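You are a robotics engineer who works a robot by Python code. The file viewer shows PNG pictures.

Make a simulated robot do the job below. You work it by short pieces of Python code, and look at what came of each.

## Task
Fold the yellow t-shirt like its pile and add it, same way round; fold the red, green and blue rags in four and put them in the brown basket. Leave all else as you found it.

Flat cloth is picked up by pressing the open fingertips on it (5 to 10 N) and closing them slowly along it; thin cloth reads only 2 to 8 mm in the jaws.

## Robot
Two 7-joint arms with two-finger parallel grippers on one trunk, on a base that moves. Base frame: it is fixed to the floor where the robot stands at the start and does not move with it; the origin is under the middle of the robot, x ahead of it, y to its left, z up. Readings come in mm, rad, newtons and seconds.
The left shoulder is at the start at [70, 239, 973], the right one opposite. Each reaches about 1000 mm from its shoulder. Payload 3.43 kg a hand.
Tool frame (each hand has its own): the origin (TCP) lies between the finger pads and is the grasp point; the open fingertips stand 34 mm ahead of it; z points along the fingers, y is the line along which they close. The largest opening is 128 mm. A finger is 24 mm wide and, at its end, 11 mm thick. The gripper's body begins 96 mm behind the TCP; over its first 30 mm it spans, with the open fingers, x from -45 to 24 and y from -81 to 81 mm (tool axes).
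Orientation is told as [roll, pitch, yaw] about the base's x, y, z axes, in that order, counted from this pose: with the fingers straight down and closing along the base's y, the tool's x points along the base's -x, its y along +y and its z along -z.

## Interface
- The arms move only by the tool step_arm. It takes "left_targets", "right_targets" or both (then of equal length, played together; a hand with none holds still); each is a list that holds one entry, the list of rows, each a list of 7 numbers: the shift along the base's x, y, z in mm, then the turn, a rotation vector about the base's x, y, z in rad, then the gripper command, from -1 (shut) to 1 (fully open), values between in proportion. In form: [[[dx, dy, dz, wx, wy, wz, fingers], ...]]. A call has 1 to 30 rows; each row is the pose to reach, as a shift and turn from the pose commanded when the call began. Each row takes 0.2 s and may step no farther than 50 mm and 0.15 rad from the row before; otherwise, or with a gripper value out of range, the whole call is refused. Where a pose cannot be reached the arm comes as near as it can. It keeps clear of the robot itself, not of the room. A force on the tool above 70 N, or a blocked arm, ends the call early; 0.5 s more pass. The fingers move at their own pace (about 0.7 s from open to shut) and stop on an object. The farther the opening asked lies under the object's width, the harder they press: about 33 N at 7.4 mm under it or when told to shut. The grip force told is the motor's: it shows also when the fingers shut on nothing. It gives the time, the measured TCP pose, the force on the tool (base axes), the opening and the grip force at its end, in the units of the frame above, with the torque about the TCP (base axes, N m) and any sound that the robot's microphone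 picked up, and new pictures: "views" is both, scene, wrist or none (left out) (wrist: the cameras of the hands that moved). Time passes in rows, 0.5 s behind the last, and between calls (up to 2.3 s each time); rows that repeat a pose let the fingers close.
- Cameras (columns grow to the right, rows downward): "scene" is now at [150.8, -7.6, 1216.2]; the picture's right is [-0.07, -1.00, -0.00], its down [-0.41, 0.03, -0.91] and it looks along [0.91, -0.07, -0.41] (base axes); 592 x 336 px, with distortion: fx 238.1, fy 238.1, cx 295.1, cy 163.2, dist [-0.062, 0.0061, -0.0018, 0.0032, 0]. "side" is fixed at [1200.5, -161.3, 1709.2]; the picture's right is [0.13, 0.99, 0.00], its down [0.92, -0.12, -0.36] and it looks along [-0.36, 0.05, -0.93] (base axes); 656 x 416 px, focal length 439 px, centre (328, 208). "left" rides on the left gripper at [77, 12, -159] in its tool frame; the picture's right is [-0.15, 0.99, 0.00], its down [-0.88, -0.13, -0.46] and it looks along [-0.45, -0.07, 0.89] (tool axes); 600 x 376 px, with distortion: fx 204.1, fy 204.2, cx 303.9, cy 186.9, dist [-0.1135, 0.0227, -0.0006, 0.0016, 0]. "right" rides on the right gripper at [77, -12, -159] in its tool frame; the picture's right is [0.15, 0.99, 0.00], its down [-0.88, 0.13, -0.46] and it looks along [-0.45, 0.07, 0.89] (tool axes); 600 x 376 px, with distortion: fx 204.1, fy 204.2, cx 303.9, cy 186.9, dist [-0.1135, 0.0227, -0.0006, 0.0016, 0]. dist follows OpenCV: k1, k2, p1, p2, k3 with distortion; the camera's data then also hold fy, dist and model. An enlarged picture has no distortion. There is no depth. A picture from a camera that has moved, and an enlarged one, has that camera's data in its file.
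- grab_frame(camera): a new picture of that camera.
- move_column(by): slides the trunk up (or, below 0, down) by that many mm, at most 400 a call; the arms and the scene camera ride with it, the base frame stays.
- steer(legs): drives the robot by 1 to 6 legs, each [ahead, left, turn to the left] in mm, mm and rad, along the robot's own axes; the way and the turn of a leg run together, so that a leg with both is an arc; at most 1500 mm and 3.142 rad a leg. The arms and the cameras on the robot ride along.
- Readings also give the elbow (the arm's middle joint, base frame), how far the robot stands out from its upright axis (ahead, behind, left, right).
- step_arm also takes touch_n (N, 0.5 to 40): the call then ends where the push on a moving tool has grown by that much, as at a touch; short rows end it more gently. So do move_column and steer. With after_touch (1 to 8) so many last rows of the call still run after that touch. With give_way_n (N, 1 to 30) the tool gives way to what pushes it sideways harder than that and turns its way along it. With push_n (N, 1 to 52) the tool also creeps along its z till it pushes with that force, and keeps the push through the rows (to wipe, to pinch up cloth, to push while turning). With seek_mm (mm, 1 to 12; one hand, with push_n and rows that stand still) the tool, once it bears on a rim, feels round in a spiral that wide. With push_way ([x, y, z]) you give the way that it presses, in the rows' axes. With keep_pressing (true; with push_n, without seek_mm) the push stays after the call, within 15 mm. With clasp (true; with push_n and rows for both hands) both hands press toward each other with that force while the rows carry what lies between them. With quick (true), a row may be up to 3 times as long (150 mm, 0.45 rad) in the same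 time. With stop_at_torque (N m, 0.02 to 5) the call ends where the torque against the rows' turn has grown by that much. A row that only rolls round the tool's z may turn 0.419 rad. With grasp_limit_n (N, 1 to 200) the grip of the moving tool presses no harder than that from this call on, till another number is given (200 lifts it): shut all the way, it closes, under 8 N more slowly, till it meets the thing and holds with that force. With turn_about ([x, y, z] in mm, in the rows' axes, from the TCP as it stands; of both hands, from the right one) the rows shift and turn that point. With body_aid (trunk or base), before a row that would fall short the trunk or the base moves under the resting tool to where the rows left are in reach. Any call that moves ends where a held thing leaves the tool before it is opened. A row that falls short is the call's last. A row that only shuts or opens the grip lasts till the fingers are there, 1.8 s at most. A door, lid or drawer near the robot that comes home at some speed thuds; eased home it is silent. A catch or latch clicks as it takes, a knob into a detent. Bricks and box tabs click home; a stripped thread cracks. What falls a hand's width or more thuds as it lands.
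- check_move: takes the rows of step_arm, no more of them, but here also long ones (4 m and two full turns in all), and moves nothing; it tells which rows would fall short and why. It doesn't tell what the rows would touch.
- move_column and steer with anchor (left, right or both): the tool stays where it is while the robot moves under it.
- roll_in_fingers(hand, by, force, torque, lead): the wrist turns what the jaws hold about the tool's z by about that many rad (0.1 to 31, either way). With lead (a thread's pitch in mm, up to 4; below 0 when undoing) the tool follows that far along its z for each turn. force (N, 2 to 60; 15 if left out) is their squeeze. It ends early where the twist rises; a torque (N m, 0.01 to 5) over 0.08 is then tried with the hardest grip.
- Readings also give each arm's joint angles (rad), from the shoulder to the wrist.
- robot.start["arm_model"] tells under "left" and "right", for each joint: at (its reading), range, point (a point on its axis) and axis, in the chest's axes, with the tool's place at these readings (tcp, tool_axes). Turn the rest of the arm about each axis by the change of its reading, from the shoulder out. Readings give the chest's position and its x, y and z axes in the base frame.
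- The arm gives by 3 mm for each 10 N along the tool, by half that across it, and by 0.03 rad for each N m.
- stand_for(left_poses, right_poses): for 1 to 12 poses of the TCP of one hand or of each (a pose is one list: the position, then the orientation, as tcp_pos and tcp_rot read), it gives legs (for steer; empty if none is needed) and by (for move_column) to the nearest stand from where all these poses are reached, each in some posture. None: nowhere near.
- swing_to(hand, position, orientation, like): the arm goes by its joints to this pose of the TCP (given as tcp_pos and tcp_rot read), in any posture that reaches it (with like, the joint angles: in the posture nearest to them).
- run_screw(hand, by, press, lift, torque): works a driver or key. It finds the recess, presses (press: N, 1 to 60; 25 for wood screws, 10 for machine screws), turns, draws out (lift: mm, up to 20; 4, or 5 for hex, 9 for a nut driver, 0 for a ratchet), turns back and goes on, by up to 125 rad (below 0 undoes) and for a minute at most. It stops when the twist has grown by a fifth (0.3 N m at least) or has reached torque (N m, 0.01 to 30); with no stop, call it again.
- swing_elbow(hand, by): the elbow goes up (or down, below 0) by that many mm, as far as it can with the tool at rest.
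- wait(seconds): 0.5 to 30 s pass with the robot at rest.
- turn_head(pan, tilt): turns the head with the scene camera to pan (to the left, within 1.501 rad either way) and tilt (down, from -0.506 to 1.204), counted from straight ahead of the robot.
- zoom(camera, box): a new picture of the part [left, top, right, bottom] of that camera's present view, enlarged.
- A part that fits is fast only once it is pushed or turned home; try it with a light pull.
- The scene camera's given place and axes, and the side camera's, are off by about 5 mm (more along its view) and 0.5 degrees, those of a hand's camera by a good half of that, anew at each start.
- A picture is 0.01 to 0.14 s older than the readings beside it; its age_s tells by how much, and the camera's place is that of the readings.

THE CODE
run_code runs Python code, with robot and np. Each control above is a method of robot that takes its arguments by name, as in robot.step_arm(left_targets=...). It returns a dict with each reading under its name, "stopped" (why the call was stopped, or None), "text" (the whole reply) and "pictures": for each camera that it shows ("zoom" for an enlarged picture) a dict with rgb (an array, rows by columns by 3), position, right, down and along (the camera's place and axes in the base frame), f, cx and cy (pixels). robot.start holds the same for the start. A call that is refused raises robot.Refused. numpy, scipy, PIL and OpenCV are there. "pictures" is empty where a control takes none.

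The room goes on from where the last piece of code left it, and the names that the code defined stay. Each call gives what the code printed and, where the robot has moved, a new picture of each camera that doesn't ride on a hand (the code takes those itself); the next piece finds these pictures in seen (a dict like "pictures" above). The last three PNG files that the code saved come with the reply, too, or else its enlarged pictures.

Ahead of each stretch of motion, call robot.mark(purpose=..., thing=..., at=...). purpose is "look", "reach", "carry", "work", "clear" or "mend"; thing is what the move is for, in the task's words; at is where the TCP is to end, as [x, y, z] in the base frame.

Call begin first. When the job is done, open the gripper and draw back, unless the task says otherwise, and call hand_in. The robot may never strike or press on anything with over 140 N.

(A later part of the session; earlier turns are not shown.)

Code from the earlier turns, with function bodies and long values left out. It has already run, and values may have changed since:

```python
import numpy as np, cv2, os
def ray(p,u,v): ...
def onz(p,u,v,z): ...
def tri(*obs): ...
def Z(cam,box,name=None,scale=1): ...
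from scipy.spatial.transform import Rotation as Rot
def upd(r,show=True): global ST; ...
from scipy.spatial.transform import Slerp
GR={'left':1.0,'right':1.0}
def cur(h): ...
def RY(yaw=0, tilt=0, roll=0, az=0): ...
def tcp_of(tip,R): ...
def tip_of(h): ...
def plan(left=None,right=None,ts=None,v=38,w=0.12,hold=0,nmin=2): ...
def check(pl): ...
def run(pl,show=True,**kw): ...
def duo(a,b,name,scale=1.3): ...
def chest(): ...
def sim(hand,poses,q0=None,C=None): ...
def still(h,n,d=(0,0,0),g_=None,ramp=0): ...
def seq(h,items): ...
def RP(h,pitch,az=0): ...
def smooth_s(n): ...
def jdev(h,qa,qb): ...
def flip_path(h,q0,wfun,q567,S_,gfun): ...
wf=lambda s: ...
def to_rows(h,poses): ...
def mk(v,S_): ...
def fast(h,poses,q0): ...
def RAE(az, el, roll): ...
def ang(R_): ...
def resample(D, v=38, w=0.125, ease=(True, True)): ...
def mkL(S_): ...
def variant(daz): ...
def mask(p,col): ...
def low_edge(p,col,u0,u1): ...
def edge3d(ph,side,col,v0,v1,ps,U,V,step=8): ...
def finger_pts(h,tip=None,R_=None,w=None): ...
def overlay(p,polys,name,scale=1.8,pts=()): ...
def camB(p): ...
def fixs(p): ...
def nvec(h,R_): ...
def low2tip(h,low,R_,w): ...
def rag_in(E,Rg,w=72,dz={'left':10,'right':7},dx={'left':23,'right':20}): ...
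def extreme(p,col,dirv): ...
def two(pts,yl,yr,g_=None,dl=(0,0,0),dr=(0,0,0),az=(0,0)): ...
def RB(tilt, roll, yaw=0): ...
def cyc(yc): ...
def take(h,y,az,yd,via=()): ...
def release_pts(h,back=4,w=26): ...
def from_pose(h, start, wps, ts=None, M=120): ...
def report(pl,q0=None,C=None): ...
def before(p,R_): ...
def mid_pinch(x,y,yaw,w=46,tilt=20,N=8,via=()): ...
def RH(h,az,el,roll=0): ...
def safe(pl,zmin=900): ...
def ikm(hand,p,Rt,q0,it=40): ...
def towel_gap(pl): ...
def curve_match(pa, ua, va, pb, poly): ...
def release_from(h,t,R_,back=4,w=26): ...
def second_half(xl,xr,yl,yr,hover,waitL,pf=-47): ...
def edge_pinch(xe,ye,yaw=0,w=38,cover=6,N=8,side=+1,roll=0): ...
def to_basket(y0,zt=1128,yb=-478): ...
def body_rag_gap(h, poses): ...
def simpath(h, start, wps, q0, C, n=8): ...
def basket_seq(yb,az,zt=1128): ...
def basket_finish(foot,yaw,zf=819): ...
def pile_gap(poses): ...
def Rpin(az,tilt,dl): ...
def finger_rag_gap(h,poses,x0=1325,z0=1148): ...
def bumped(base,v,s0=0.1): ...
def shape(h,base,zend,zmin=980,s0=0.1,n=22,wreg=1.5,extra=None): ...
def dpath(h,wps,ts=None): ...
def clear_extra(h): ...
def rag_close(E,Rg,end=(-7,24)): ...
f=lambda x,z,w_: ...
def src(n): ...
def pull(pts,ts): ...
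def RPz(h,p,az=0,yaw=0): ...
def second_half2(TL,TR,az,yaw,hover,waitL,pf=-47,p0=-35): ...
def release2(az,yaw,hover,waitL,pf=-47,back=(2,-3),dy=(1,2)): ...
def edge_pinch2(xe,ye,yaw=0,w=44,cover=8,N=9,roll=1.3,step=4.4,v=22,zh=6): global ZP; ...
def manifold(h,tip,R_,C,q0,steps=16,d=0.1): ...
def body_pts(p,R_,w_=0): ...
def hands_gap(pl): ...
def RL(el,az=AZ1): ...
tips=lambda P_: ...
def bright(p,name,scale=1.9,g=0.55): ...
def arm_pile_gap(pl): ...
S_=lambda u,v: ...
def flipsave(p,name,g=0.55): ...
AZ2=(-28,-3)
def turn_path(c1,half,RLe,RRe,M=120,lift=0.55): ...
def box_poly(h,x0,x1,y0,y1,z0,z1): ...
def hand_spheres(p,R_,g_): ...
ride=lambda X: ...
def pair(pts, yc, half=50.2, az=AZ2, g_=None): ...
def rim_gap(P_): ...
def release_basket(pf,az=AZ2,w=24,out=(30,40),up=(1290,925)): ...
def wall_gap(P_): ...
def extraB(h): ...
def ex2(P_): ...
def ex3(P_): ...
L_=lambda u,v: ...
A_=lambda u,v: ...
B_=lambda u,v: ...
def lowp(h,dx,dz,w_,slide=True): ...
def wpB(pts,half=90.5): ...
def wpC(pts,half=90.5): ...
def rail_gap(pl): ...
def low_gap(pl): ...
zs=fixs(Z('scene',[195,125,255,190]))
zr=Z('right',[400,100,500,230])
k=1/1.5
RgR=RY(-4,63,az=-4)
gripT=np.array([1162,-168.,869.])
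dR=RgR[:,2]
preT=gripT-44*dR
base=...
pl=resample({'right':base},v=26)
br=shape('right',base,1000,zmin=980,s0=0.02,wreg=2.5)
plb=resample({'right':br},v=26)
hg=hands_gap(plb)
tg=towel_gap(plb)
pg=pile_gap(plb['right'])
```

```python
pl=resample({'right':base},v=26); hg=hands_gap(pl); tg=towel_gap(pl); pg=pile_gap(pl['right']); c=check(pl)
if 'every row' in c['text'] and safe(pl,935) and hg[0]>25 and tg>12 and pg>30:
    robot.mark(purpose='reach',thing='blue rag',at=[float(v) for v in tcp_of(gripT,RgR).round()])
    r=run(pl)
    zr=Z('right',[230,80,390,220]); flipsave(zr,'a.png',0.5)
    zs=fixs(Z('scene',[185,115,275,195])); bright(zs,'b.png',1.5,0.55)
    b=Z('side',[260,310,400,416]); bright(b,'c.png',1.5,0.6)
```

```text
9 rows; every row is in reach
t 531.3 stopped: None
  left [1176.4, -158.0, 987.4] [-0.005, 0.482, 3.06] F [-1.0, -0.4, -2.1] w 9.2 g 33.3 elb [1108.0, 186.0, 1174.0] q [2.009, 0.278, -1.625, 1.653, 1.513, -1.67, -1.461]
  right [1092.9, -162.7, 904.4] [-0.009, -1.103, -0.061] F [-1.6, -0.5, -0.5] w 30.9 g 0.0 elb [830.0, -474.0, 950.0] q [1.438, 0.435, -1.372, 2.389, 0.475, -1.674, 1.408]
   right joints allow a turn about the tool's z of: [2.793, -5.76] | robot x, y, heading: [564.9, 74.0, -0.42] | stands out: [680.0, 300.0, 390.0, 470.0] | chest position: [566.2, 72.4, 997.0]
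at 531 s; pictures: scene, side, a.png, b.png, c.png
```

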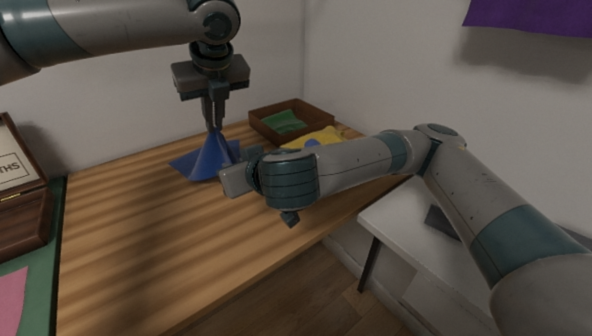

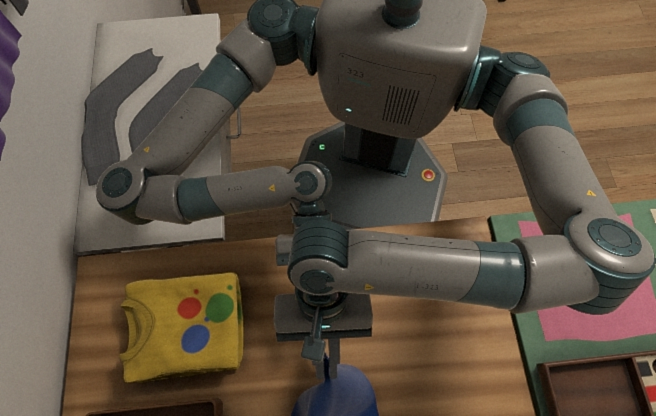

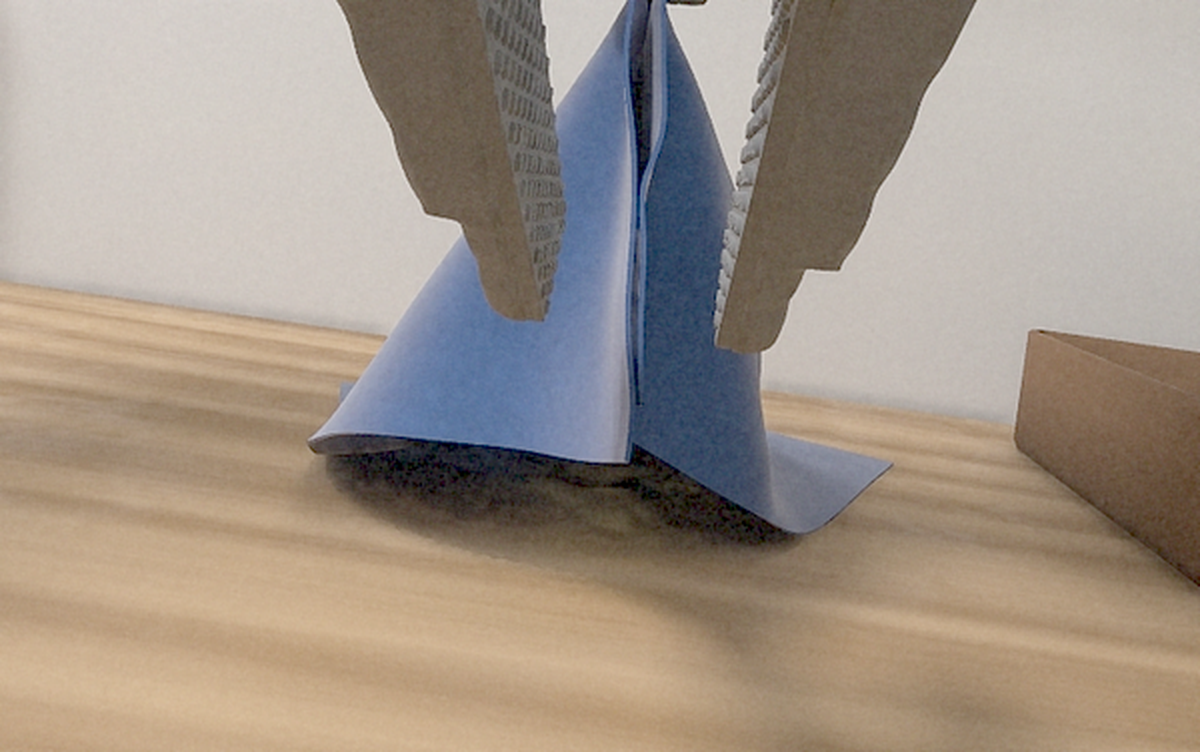

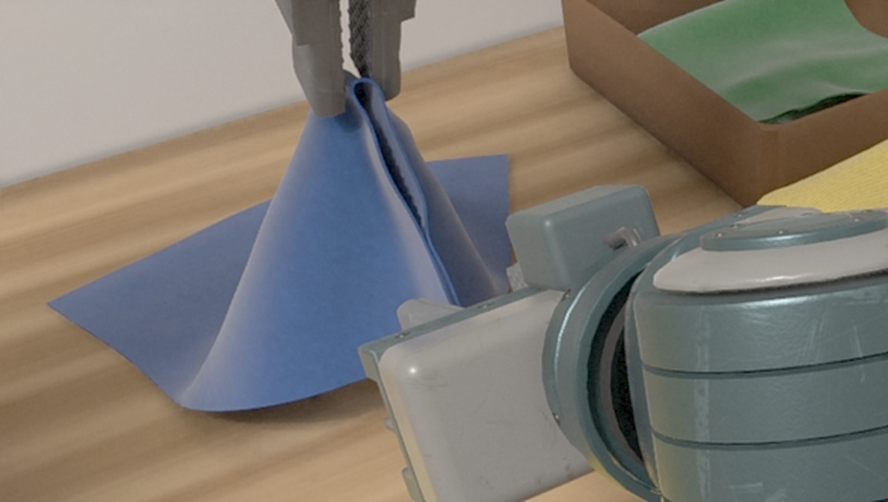

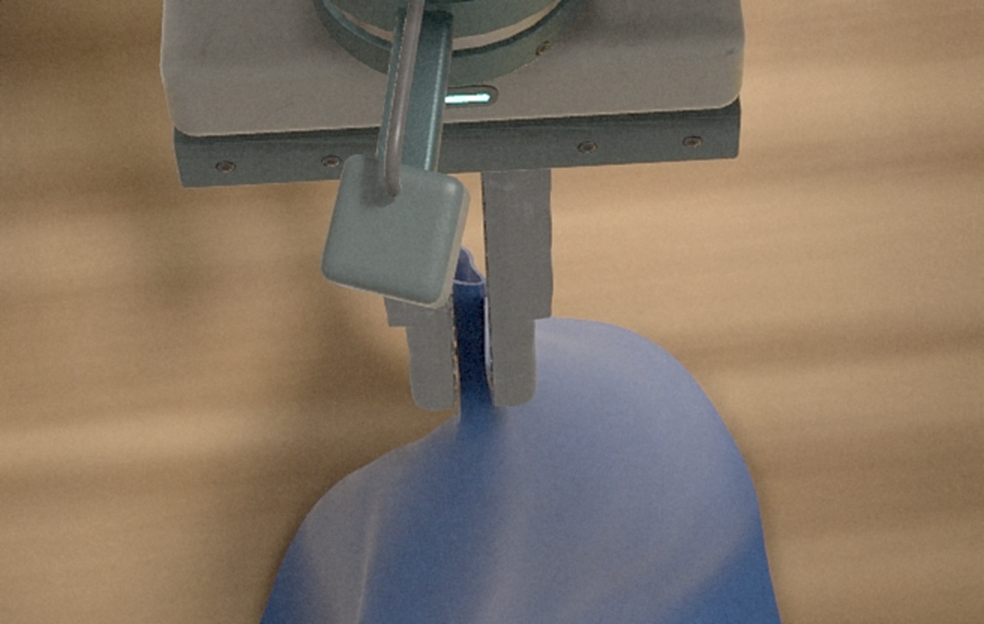

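```python
gripT=np.array([1162,-164.5,869.])
pl=plan(right=[(gripT-16*dR+[0,0.5,0],RgR,32),(gripT,RgR,26)],ts=[0.6,1],v=14)
pl['right']+=seq('right',[(gripT+[0,-1,0],RgR,18),(gripT+[0,-2,0],RgR,13)])
report(pl); hg=hands_gap(pl); print(hg,low_gap(pl)); c=check(pl)
if 'every row' in c['text'] and safe(pl,915) and hg[0]>25:
    r=run(pl)
    zr=Z('right',[230,80,390,220]); flipsave(zr,'a.png',0.5)
    zs=fixs(Z('scene',[185,115,275,195])); bright(zs,'b.png',1.5,0.55)
    zl=Z('left',[240,110,380,230]); bright(zl,'c.png',1.5,0.6)
```

```text
right 8 err 0 elbow z 935 947 y -474 -469 end [ 832. -471.  935.] [ 1.4   0.43 -1.4   2.26  0.43 -1.56  1.37]
(72, (6, 5, 1)) 60
8 rows; every row is in reach
t 533.6 stopped: None
  left [1176.4, -158.0, 987.4] [-0.005, 0.482, 3.06] F [-1.4, -0.2, -2.0] w 9.2 g 32.9 elb [1108.0, 186.0, 1175.0] q [2.009, 0.278, -1.625, 1.655, 1.513, -1.67, -1.461]
  right [1131.3, -164.2, 884.7] [0.012, -1.096, -0.08] F [-2.3, -0.4, 0.8] w 13.3 g 0.1 elb [832.0, -470.0, 938.0] q [1.408, 0.424, -1.4, 2.272, 0.433, -1.566, 1.377]
   right joints allow a turn about the tool's z of: [2.793, -5.585] | robot x, y, heading: [564.9, 74.0, -0.42] | stands out: [680.0, 300.0, 390.0, 460.0] | chest position: [566.3, 72.4, 997.0]
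at 534 s; pictures: scene, side, a.png, b.png, c.png
```

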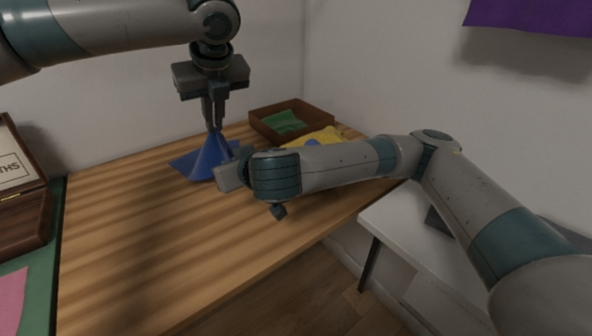

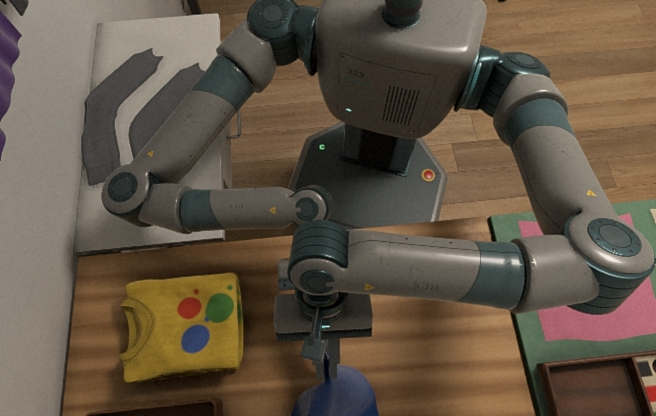

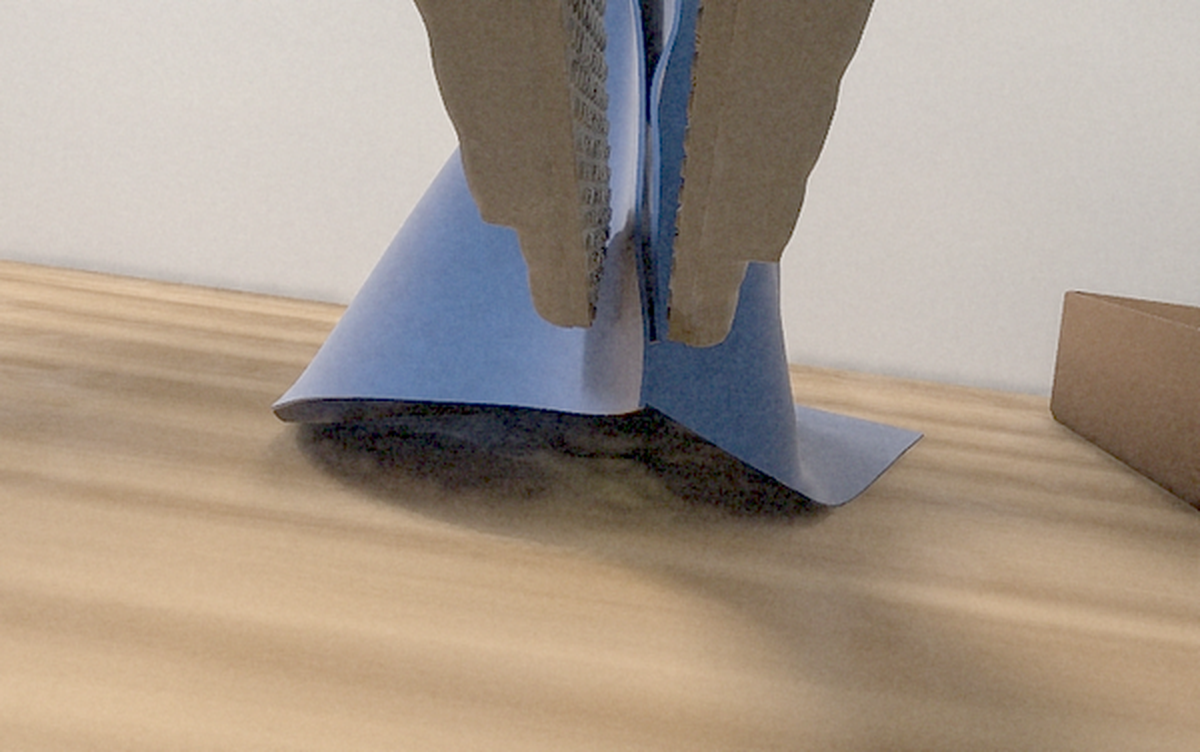

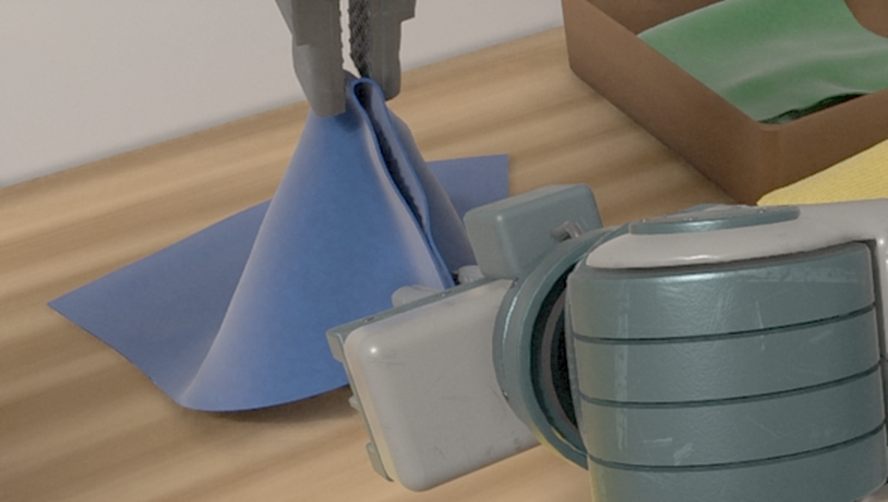

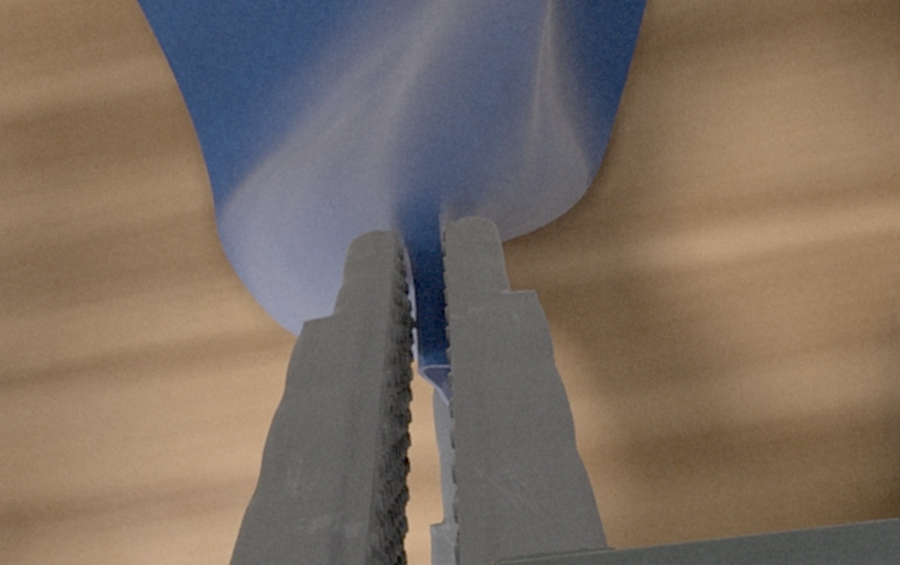

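```python
r=upd(robot.step_arm(right_targets=[still('right',3,d=dR*2.5,g_=-1.0,ramp=1)])); GR['right']=-1.0
zr=Z('right',[260,110,360,200]); flipsave(zr,'a.png',0.5)
print(tip_of('left'),tip_of('right'),np.linalg.norm(tip_of('left')-tip_of('right')))
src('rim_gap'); print(AZ2)
```

```text
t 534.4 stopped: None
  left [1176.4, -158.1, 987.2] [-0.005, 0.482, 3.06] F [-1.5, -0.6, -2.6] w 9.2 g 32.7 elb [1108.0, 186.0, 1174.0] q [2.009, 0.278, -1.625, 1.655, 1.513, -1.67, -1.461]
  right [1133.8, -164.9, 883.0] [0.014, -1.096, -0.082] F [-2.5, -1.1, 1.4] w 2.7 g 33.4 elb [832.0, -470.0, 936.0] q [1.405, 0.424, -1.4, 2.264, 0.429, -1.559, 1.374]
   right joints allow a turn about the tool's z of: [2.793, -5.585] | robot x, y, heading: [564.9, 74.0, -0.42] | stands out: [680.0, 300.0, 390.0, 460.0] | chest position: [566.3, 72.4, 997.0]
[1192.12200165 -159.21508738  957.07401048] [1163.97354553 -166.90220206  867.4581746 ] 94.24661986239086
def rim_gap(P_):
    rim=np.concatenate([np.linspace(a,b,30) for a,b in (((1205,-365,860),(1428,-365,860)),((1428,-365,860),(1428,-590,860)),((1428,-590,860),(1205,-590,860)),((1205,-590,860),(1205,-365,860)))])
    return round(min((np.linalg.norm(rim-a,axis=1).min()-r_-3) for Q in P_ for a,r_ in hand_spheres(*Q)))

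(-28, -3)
at 535 s; pictures: scene, side, a.png
```

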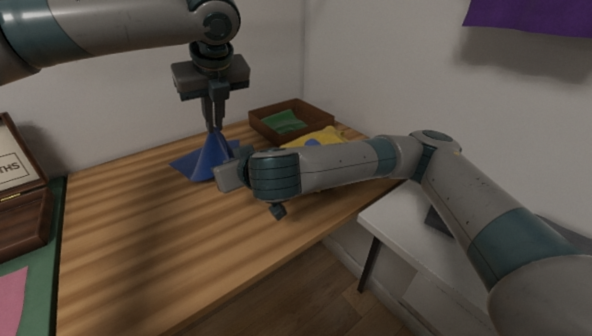

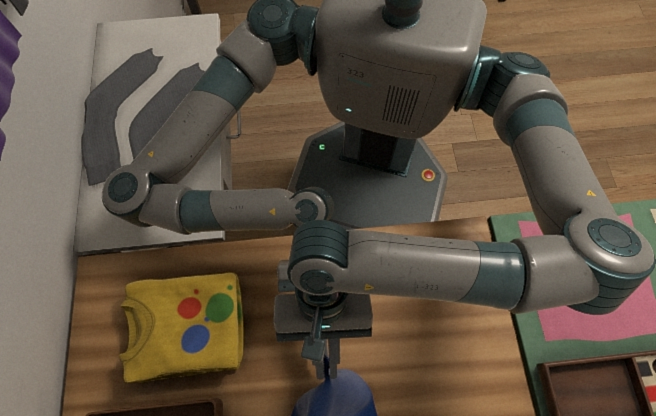

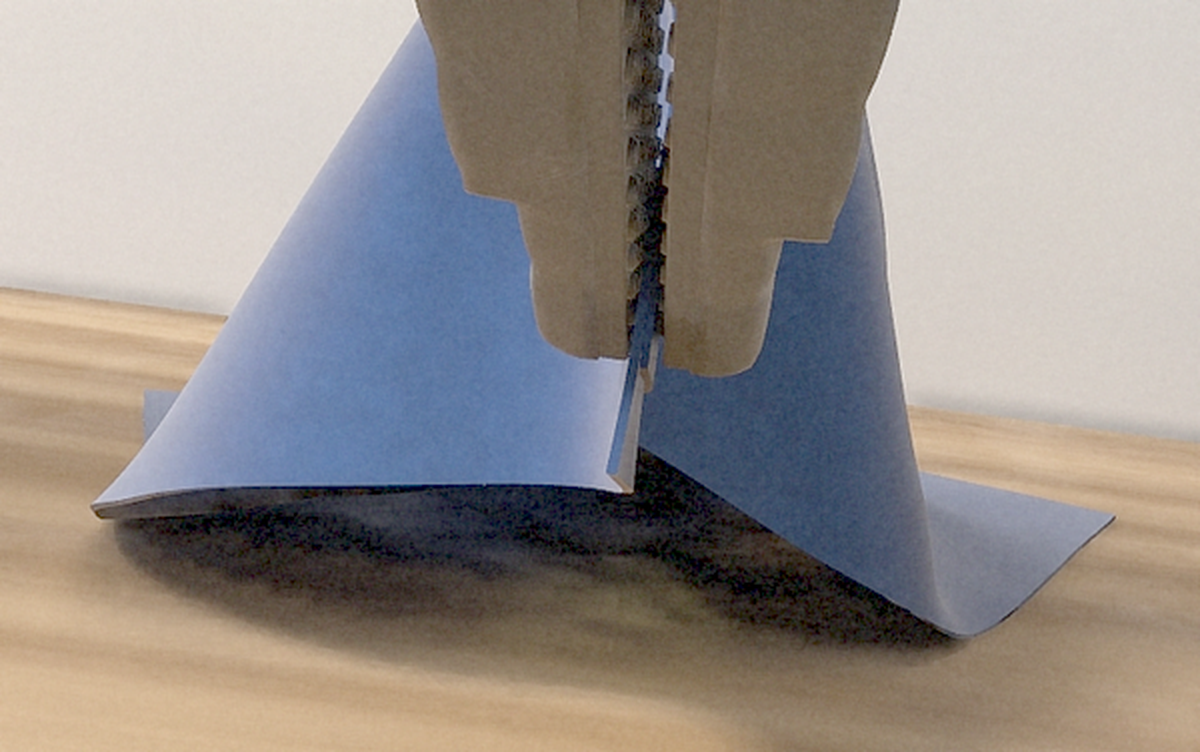

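```python
def turn2(c1,half,RLe,RRe,M=120,zp=1.6,sp=1.0):
    tl,tr=tip_of('left'),tip_of('right'); c0=(tl+tr)/2; d0=(tl-tr)/2; Rl0,Rr0=cur('left')[1],cur('right')[1]
    def fr(d,n):
        d=d/np.linalg.norm(d); n=n-d*(n@d); n/=np.linalg.norm(n); return np.stack([d,n,np.cross(d,n)],1)
    d1=np.array([0,half,0.]); Q=fr(d1,RRe[:,2])@fr(d0,Rr0[:,2]).T; qv=Rot.from_matrix(Q).as_rotvec()
    sl=Slerp([0,1],Rot.from_matrix([Rl0,Q.T@RLe])); sr=Slerp([0,1],Rot.from_matrix([Rr0,Q.T@RRe])); D={'left':[],'right':[]}
    print('turn',np.degrees(qv).round(),'own',[round(np.degrees(Rot.from_matrix(a.T@Q.T@b).magnitude()),1) for a,b in((Rl0,RLe),(Rr0,RRe))])
    for s in np.linspace(0,1,M):
        c=c0+(np.array(c1)-c0)*np.array([s,s,1-(1-s)**zp]); Qs=Rot.from_rotvec(qv*s**sp).as_matrix(); d=Qs@(d0+(Q.T@d1-d0)*s)
        for h,sg,S_ in (('left',1,sl),('right',-1,sr)):
            R_=Qs@S_(s).as_matrix(); D[h].append((tcp_of(c+sg*d,R_),R_,-1.0))
    return D
for az_,c1,pt in (((-42,-8),(1240,-200,1120),-20),((-35,-6),(1240,-200,1120),-20),((-35,-6),(1250,-240,1130),-12),((-35,-6),(1280,-240,1130),-25)):
    D=turn2(c1,47,RP('left',pt,az_[0]),RP('right',pt,az_[1])); pl=resample(D,v=26)
    report(pl); print(towel_gap(pl),hands_gap(pl),rail_gap(pl))
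zs=fixs(Z('scene',[440,0,592,86])); bright(zs,'a.png',1.5,0.7)
zd=Z('side',[0,0,130,200]); bright(zd,'b.png',1.3,0.7)
```

```text
turn [-80.   4.  29.] own [np.float64(7.3), np.float64(6.6)]
left 15 err 0 elbow z 1095 1178 y 191 345 end [1136.  342. 1095.] [ 1.83  0.66 -1.32  2.09  0.75 -1.25 -0.12]
right 15 err 0 elbow z 945 1187 y -483 -469 end [ 774. -470. 1187.] [ 2.08  0.48 -1.64  1.88  0.87 -1.15 -0.24]
25 (72, (0, 0, 1)) 138
turn [-80.   4.  29.] own [np.float64(12.1), np.float64(7.5)]
left 15 err 0 elbow z 1119 1180 y 191 324 end [1133.  315. 1119.] [ 1.89  0.6  -1.37  2.08  0.75 -1.4  -0.05]
right 15 err 0 elbow z 945 1185 y -486 -472 end [ 769. -475. 1185.] [ 2.08  0.5  -1.64  1.88  0.88 -1.11 -0.26]
21 (65, (14, 18, 18)) 147
turn [-82.  -2.  24.] own [np.float64(12.1), np.float64(7.5)]
left 16 err 0 elbow z 1108 1182 y 190 299 end [1139.  276. 1108.] [ 1.84  0.51 -1.39  2.02  0.56 -1.4  -0.08]
right 16 err 0 elbow z 943 1168 y -499 -472 end [ 750. -499. 1169.] [ 2.05  0.58 -1.69  1.9   0.68 -1.   -0.17]
3 (65, (15, 18, 18)) 149
turn [-79.   8.  33.] own [np.float64(12.1), np.float64(7.5)]
left 16 err 0 elbow z 1127 1181 y 189 292 end [1133.  282. 1128.] [ 1.9   0.52 -1.38  1.85  0.84 -1.3  -0.13]
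right 16 err 0 elbow z 944 1181 y -492 -468 end [ 779. -469. 1182.] [ 2.06  0.48 -1.62  1.65  1.06 -1.04 -0.52]
21 (65, (15, 18, 18)) 124
at 535 s; pictures: a.png, b.png
```

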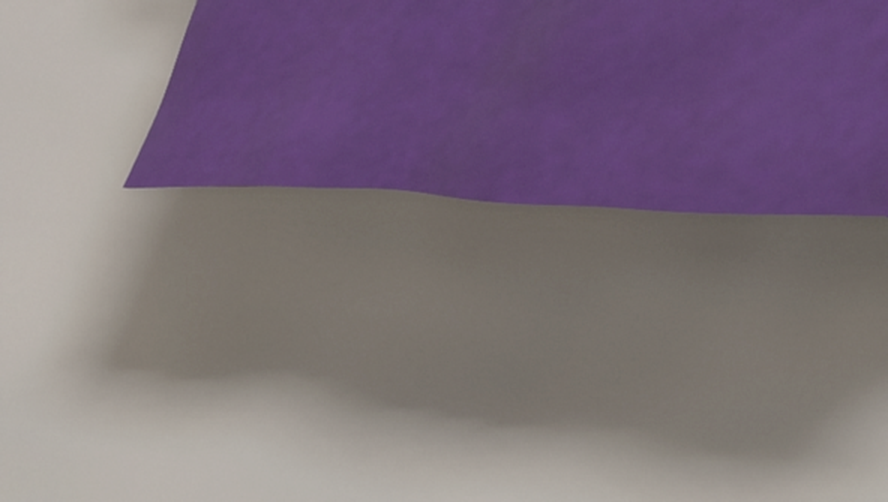

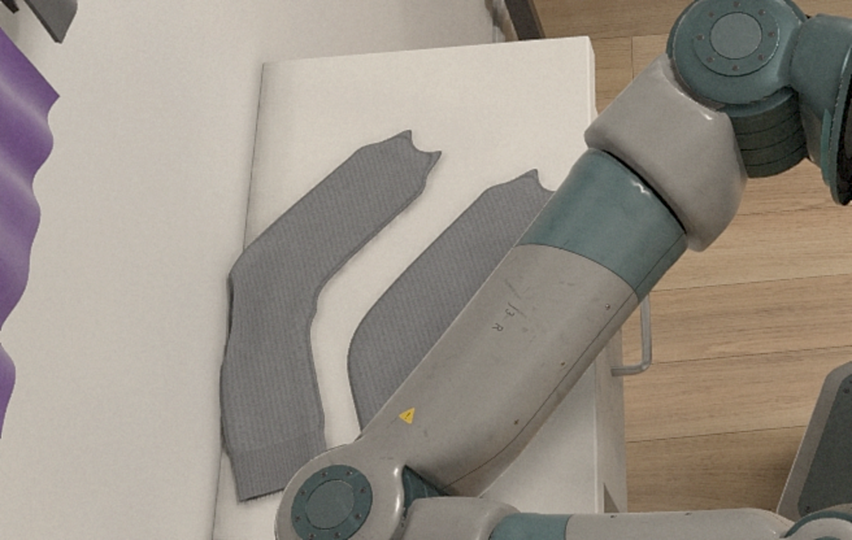

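```python
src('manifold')
o,d=ray(zs,123/1.5,187/1.5)
for y_ in (-560,-580,-600): print((o+d*(y_-o[1])/d[1]).round())
o,d=ray(zd,60/1.3,97/1.3)
for y_ in (-560,-580,-600): print((o+d*(y_-o[1])/d[1]).round())
o,d=ray(zd,2/1.3,435/1.3)
for y_ in (-560,-580,-600): print((o+d*(y_-o[1])/d[1]).round())
```

```text
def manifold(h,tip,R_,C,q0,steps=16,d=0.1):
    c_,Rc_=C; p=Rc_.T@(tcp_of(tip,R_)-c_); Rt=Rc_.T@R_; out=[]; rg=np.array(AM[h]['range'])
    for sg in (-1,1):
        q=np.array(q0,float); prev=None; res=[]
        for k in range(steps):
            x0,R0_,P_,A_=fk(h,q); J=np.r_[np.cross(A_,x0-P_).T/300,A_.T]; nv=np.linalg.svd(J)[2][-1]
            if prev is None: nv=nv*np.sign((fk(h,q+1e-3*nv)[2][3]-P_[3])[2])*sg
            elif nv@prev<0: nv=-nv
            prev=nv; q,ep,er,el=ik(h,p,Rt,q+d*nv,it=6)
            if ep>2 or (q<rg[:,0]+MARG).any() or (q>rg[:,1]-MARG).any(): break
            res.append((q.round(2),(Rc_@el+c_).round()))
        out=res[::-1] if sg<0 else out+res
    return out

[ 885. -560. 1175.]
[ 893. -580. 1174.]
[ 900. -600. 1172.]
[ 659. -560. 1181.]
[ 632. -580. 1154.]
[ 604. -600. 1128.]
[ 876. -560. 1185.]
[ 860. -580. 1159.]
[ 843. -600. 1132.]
at 535 s; pictures: none, as the robot has not moved
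```

```python
def fore_towel(poses,q0=None):
    g_=1e3
    for a,(p,R_,_) in zip(sim('right',poses,q0),poses):
        wr=p-236*R_[:,2]
        for s in np.linspace(0,1,11):
            X=wr+(a[3]-wr)*s; g_=min(g_,np.linalg.norm([max(0,X[0]-895),max(0,X[1]+562),max(0,1172-X[2])])-(65 if s>0.8 else 58 if s<0.15 else 52))
    return round(g_)
def two_gap(PL,PR,qL,qR):
    g_=1e3
    for a,b,A,B in zip(sim('left',PL,qL),sim('right',PR,qR),PL,PR):
        S_=[]
        for o,Q in((a,A),(b,B)):
            wr=Q[0]-236*Q[1][:,2]; S_.append(hand_spheres(*Q)+[(wr+(o[3]-wr)*s,52) for s in (0.2,0.4,0.6,0.8,1)])
        g_=min(g_,min(np.linalg.norm(x-y)-r1-r2 for x,r1 in S_[0] for y,r2 in S_[1]))
    return round(g_)
for az_ in ((-42,-8),(-36,-6),(-30,-4)):
    c1=(1265,-175,1115); pt=-22
    D=turn2(c1,47,RP('left',pt,az_[0]),RP('right',pt,az_[1])); pl=resample(D,v=26); report(pl); print('towel',towel_gap(pl),fore_towel(pl['right']))
    qL=sim('left',pl['left'])[-1][0]; qR=sim('right',pl['right'])[-1][0]; tR=pl['right'][-1][0]+34*pl['right'][-1][1][:,2]; tL=pl['left'][-1][0]+34*pl['left'][-1][1][:,2]
    man=manifold('right',tR,pl['right'][-1][1],chest(),qR)
    for ze in (1190,1080):
        qR2=qR if ze>1150 else min(man,key=lambda m:abs(m[1][2]-ze))[0]
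        W=pair([(1262,1150,-16,(0,0),-290),(1255,1152,-14,(0,0),-410),(1250,1120,-20,(0,0),-460),(1250,1082,-26,(0,0)),(1300,1025,-35,(0,0)),(1380,952,-46,(0,0)),(1345,930,-50,(0,0)),(1305,890,-54,(0,0)),(1282,840,-58,(0,0))],-460,half=47,az=az_)
        DD={'left':from_pose('left',(tL,pl['left'][-1][1],0),W['left']),'right':from_pose('right',(tR,pl['right'][-1][1],0),W['right'])}
        p_=resample(DD,v=30); report(p_,{'left':qL,'right':qR2})
        print('  ',az_,ze,'fore',fore_towel(p_['right'],qR2),'hands',two_gap(p_['left'],p_['right'],qL,qR2),'rim',rim_gap(p_['left']),rim_gap(p_['right']),'pile',pile_gap(p_['left']),pile_gap(p_['right']),'wall',wall_gap(p_['right']),'minq4',min(a[0][3] for a in sim('left',p_['left'],qL)).round(2))
```

```text
turn [-80.   6.  31.] own [np.float64(7.3), np.float64(6.6)]
left 15 err 0 elbow z 1085 1177 y 192 370 end [1131.  370. 1086.] [ 1.81  0.73 -1.31  2.06  0.81 -1.19 -0.18]
right 15 err 0 elbow z 945 1191 y -476 -442 end [ 800. -443. 1192.] [ 2.07  0.4  -1.64  1.79  0.91 -1.15 -0.26]
towel 42 37
left 25 err 0 elbow z 961 1116 y 69 360 end [1119.   97.  961.] [ 1.47  0.1  -1.34  1.2   0.96 -0.95 -0.18]
right 25 err 0 elbow z 1079 1190 y -549 -423 end [ 803. -492. 1080.] [ 1.81  0.5  -1.86  1.13  1.56 -0.99 -1.28]
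   (-42, -8) 1190 fore -32 hands 73 rim -3 27 pile 12 16 wall 70 minq4 0.86
left 25 err 0 elbow z 961 1116 y 69 360 end [1119.   97.  961.] [ 1.47  0.1  -1.34  1.2   0.96 -0.95 -0.18]
right 25 err 0 elbow z 1000 1081 y -554 -424 end [ 810. -497. 1000.] [ 1.56  0.51 -1.33  1.13  1.21 -1.26 -1.34]
   (-42, -8) 1080 fore 14 hands 73 rim -3 27 pile 12 16 wall 70 minq4 0.86
turn [-80.   6.  31.] own [np.float64(11.3), np.float64(7.5)]
left 15 err 0 elbow z 1105 1178 y 192 351 end [1132.  349. 1105.] [ 1.86  0.68 -1.35  2.06  0.8  -1.31 -0.11]
right 15 err 0 elbow z 945 1189 y -477 -448 end [ 795. -449. 1190.] [ 2.07  0.41 -1.64  1.79  0.92 -1.11 -0.28]
towel 38 34
left 25 err 0 elbow z 976 1133 y 47 339 end [1110.   76.  976.] [ 1.51  0.04 -1.36  1.14  0.96 -1.05 -0.17]
right 25 err 0 elbow z 1078 1188 y -550 -423 end [ 802. -494. 1078.] [ 1.8   0.51 -1.85  1.1   1.61 -0.98 -1.33]
   (-36, -6) 1190 fore -33 hands 67 rim 2 27 pile 5 18 wall 63 minq4 0.79
left 25 err 0 elbow z 976 1133 y 47 339 end [1110.   76.  976.] [ 1.51  0.04 -1.36  1.14  0.96 -1.05 -0.17]
right 25 err 0 elbow z 1000 1079 y -556 -423 end [ 809. -498. 1001.] [ 1.56  0.51 -1.32  1.1   1.25 -1.25 -1.37]
   (-36, -6) 1080 fore 8 hands 67 rim 2 27 pile 5 18 wall 63 minq4 0.79
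turn [-80.   6.  31.] own [np.float64(16.6), np.float64(8.7)]
left 15 err 0 elbow z 1124 1179 y 192 332 end [1130.  326. 1124.] [ 1.91  0.62 -1.39  2.04  0.79 -1.44 -0.06]
right 15 err 0 elbow z 945 1187 y -479 -454 end [ 791. -454. 1188.] [ 2.07  0.43 -1.64  1.79  0.94 -1.07 -0.3 ]
towel 34 30
left 25 err 0 elbow z 990 1149 y 20 316 end [1097.   51.  990.] [ 1.54 -0.02 -1.37  1.05  0.97 -1.14 -0.17]
right 25 err 0 elbow z 1076 1186 y -552 -420 end [ 801. -495. 1076.] [ 1.8   0.51 -1.85  1.08  1.67 -0.98 -1.39]
   (-30, -4) 1190 fore -33 hands 57 rim 8 27 pile 0 19 wall 56 minq4 0.68
left 25 err 0 elbow z 990 1149 y 20 316 end [1097.   51.  990.] [ 1.54 -0.02 -1.37  1.05  0.97 -1.14 -0.17]
right 25 err 0 elbow z 1001 1078 y -557 -420 end [ 808. -499. 1002.] [ 1.56  0.51 -1.32  1.08  1.3  -1.24 -1.41]
   (-30, -4) 1080 fore 3 hands 57 rim 8 27 pile 0 19 wall 56 minq4 0.68
at 535 s; pictures: none, as the robot has not moved
```

```python
for az_ in ((-38,-8),(-34,-8)):
    c1=(1265,-175,1115); pt=-20
    D=turn2(c1,47,RP('left',pt,az_[0]),RP('right',pt,az_[1])); pl=resample(D,v=26); report(pl); print('towel',towel_gap(pl),fore_towel(pl['right']))
    qL=sim('left',pl['left'])[-1][0]; qR=sim('right',pl['right'])[-1][0]; tR=pl['right'][-1][0]+34*pl['right'][-1][1][:,2]; tL=pl['left'][-1][0]+34*pl['left'][-1][1][:,2]
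    man=manifold('right',tR,pl['right'][-1][1],chest(),qR)
    for ze,xc,pc in ((1070,1290,-10),(1040,1290,-10),(1040,1270,-16)):
        qR2=min(man,key=lambda m:abs(m[1][2]-ze))[0]
        W=pair([(xc,1148,pc,(0,0),-290),(xc,1150,pc,(0,0),-420),(1262,1120,-17,(0,0),-460),(1248,1084,-25,(0,0)),(1300,1025,-35,(0,0)),(1378,955,-47,(0,0)),(1345,935,-53,(0,0)),(1305,895,-60,(0,0)),(1282,846,-66,(0,0))],-468,half=47,az=az_)
        DD={'left':from_pose('left',(tL,pl['left'][-1][1],0),W['left']),'right':from_pose('right',(tR,pl['right'][-1][1],0),W['right'])}
        p_=resample(DD,v=30); report(p_,{'left':qL,'right':qR2})
        print('  ',az_,ze,xc,pc,'fore',fore_towel(p_['right'],qR2),'hands',two_gap(p_['left'],p_['right'],qL,qR2),'rim',rim_gap(p_['left']),rim_gap(p_['right']),'pile',pile_gap(p_['left']),pile_gap(p_['right']),'wall',wall_gap(p_['right']),'rail',rail_gap(p_),'minq4',min(a[0][3] for a in sim('left',p_['left'],qL)).round(2),min(a[0][3] for a in sim('right',p_['right'],qR2)).round(2))
```

```text
turn [-80.   4.  29.] own [np.float64(9.7), np.float64(6.6)]
left 15 err 0 elbow z 1094 1177 y 192 358 end [1133.  356. 1094.] [ 1.83  0.7  -1.33  2.08  0.76 -1.28 -0.13]
right 15 err 0 elbow z 945 1190 y -475 -445 end [ 799. -445. 1190.] [ 2.07  0.4  -1.66  1.81  0.86 -1.15 -0.22]
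towel 42 37
left 25 err 0 elbow z 973 1111 y 45 347 end [1104.   64.  974.] [ 1.49  0.01 -1.25  1.01  1.1  -1.06 -0.29]
right 25 err 0 elbow z 1019 1061 y -555 -427 end [ 843. -465. 1020.] [ 1.61  0.4  -1.32  0.89  1.26 -1.39 -1.49]
   (-38, -8) 1070 1290 -10 fore 14 hands 67 rim 13 38 pile 15 40 wall 62 rail 138 minq4 0.79 0.67
left 25 err 0 elbow z 973 1111 y 45 347 end [1104.   64.  974.] [ 1.49  0.01 -1.25  1.01  1.1  -1.06 -0.29]
right 25 err 0 elbow z 1011 1050 y -552 -426 end [ 845. -463. 1011.] [ 1.58  0.39 -1.25  0.89  1.21 -1.42 -1.5 ]
   (-38, -8) 1040 1290 -10 fore 18 hands 67 rim 13 38 pile 15 40 wall 62 rail 138 minq4 0.79 0.67
left 25 err 0 elbow z 977 1124 y 45 346 end [1104.   65.  977.] [ 1.5   0.01 -1.28  1.01  1.11 -1.05 -0.29]
right 25 err 0 elbow z 1006 1047 y -550 -422 end [ 846. -462. 1006.] [ 1.56  0.39 -1.2   0.89  1.17 -1.44 -1.5 ]
   (-38, -8) 1040 1270 -16 fore 21 hands 67 rim 13 38 pile 15 40 wall 62 rail 145 minq4 0.78 0.66
turn [-80.   4.  29.] own [np.float64(13.0), np.float64(6.6)]
left 15 err 0 elbow z 1107 1178 y 192 345 end [1133.  341. 1107.] [ 1.86  0.66 -1.37  2.07  0.75 -1.36 -0.09]
right 15 err 0 elbow z 945 1190 y -475 -445 end [ 799. -445. 1190.] [ 2.07  0.4  -1.66  1.81  0.86 -1.15 -0.22]
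towel 42 37
left 25 err 0 elbow z 984 1121 y 28 332 end [1095.   47.  984.] [ 1.52 -0.04 -1.26  0.95  1.09 -1.12 -0.3 ]
right 25 err 0 elbow z 1019 1061 y -555 -427 end [ 843. -465. 1020.] [ 1.61  0.4  -1.32  0.89  1.26 -1.39 -1.49]
   (-34, -8) 1070 1290 -10 fore 14 hands 57 rim 17 38 pile 17 40 wall 62 rail 139 minq4 0.73 0.67
left 25 err 0 elbow z 984 1121 y 28 332 end [1095.   47.  984.] [ 1.52 -0.04 -1.26  0.95  1.09 -1.12 -0.3 ]
right 25 err 0 elbow z 1011 1050 y -552 -426 end [ 845. -463. 1011.] [ 1.58  0.39 -1.25  0.89  1.21 -1.42 -1.5 ]
   (-34, -8) 1040 1290 -10 fore 18 hands 57 rim 17 38 pile 17 40 wall 62 rail 139 minq4 0.73 0.67
left 25 err 0 elbow z 987 1134 y 28 331 end [1096.   48.  987.] [ 1.53 -0.03 -1.28  0.95  1.11 -1.11 -0.29]
right 25 err 0 elbow z 1006 1047 y -550 -422 end [ 846. -462. 1006.] [ 1.56  0.39 -1.2   0.89  1.17 -1.44 -1.5 ]
   (-34, -8) 1040 1270 -16 fore 21 hands 57 rim 17 38 pile 17 40 wall 62 rail 146 minq4 0.72 0.66
at 535 s; pictures: none, as the robot has not moved
```

```python
AZ3=(-36,-8); c1=(1265,-175,1118); pt=-20
D=turn2(c1,47,RP('left',pt,AZ3[0]),RP('right',pt,AZ3[1]),zp=1.8); pl=resample(D,v=22,w=0.11); report(pl)
tg=towel_gap(pl); ft=fore_towel(pl['right']); hg=hands_gap(pl); print(tg,ft,hg,pile_gap(pl['right']),arm_pile_gap(pl),low_gap(pl),rail_gap(pl)); c=check(pl)
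if 'every row' in c['text'] and safe(pl,925) and hg[0]>25 and tg>12 and ft>12:
    robot.mark(purpose='work',thing='blue rag',at=[float(v) for v in pl['right'][-1][0].round()])
    r=run(pl)
    pr=robot.grab_frame(camera='right')['pictures']['right']; plf=robot.grab_frame(camera='left')['pictures']['left']
    duo(plf,pr,'a.png',1.3)
    zs=fixs(Z('scene',[150,20,330,170])); bright(zs,'b.png',1.5,0.55)
```

```text
turn [-80.   4.  29.] own [np.float64(11.3), np.float64(6.6)]
left 17 err 0 elbow z 1103 1181 y 190 351 end [1132.  349. 1103.] [ 1.86  0.68 -1.35  2.07  0.76 -1.32 -0.12]
right 17 err 0 elbow z 943 1189 y -475 -445 end [ 799. -445. 1189.] [ 2.07  0.4  -1.64  1.81  0.86 -1.15 -0.23]
42 38 (62, (16, 18, 18)) 78 78 66 134
17 rows; every row is in reach
t 538.8 stopped: None
  left [1239.8, -107.3, 1127.6] [1.286, -0.206, -2.173] F [-4.4, -0.2, -1.5] w 8.2 g 32.5 elb [1132.0, 350.0, 1103.0] q [1.85, 0.681, -1.335, 2.084, 0.756, -1.328, -0.119]
  right [1233.7, -216.8, 1129.4] [-1.225, 0.049, 1.445] F [-2.4, -0.5, -0.8] w 2.7 g 32.7 elb [797.0, -447.0, 1191.0] q [2.07, 0.407, -1.637, 1.82, 0.857, -1.157, -0.23]
   left joints allow a turn about the tool's z of: [3.84, -4.538] | right joints allow a turn about the tool's z of: [4.538, -3.491] | robot x, y, heading: [564.9, 74.0, -0.42] | stands out: [770.0, 300.0, 560.0, 440.0] | chest position: [566.5, 73.2, 998.0]
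at 540 s; pictures: scene, side, a.png, b.png
```

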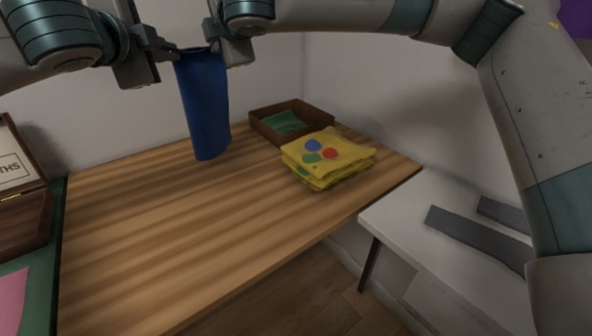

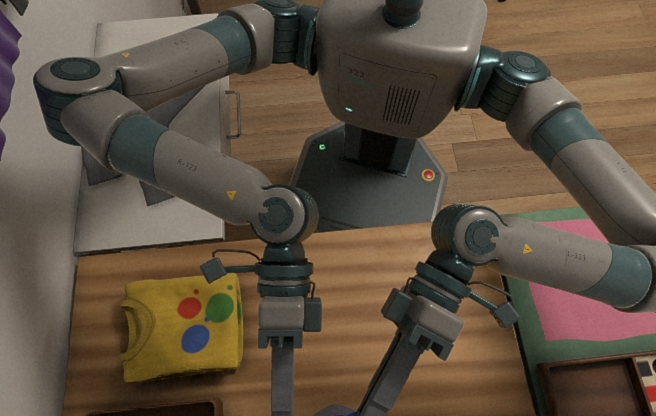

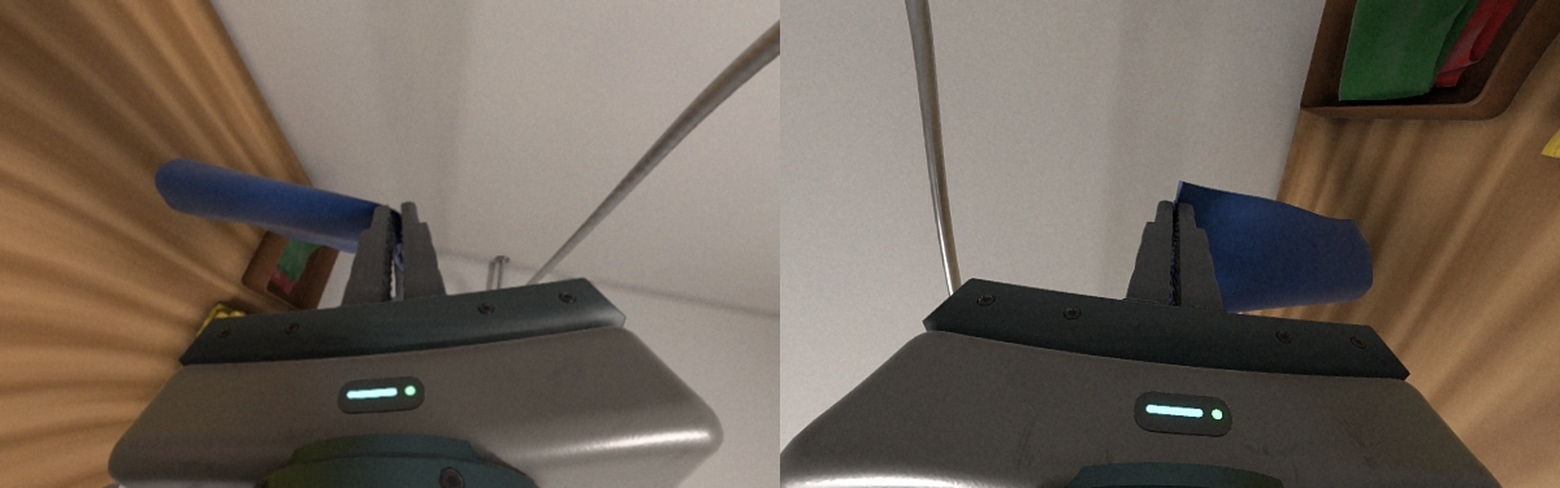

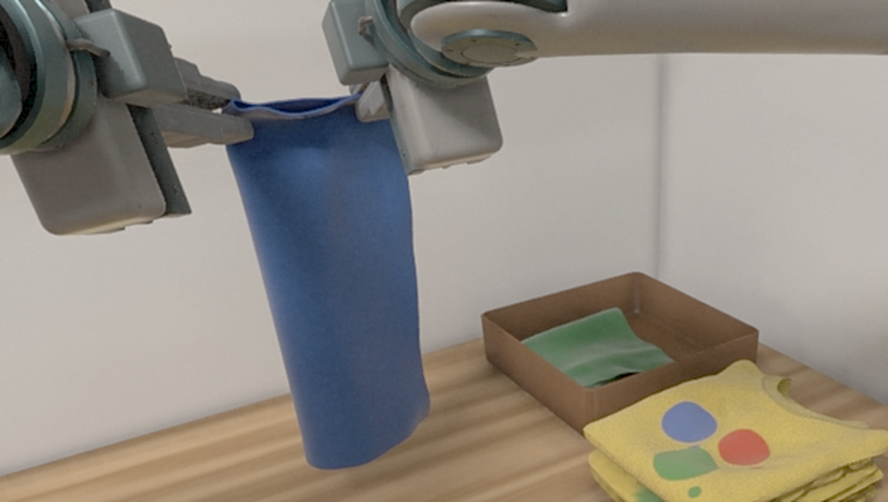

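```python
zs=fixs(Z('scene',[180,110,260,170])); bright(zs,'a.png',1.5,0.5)
zr=Z('right',[380,130,480,250]); bright(zr,'b.png',1.5,0.45)
zl=Z('left',[105,105,215,195]); bright(zl,'c.png',1.5,0.5)
print(tip_of('left'),tip_of('right'))
```

```text
[1265.58355414 -127.39408146 1118.24926599] [1265.36381675 -221.37329054 1117.88966889]
at 541 s; pictures: a.png, b.png, c.png
```

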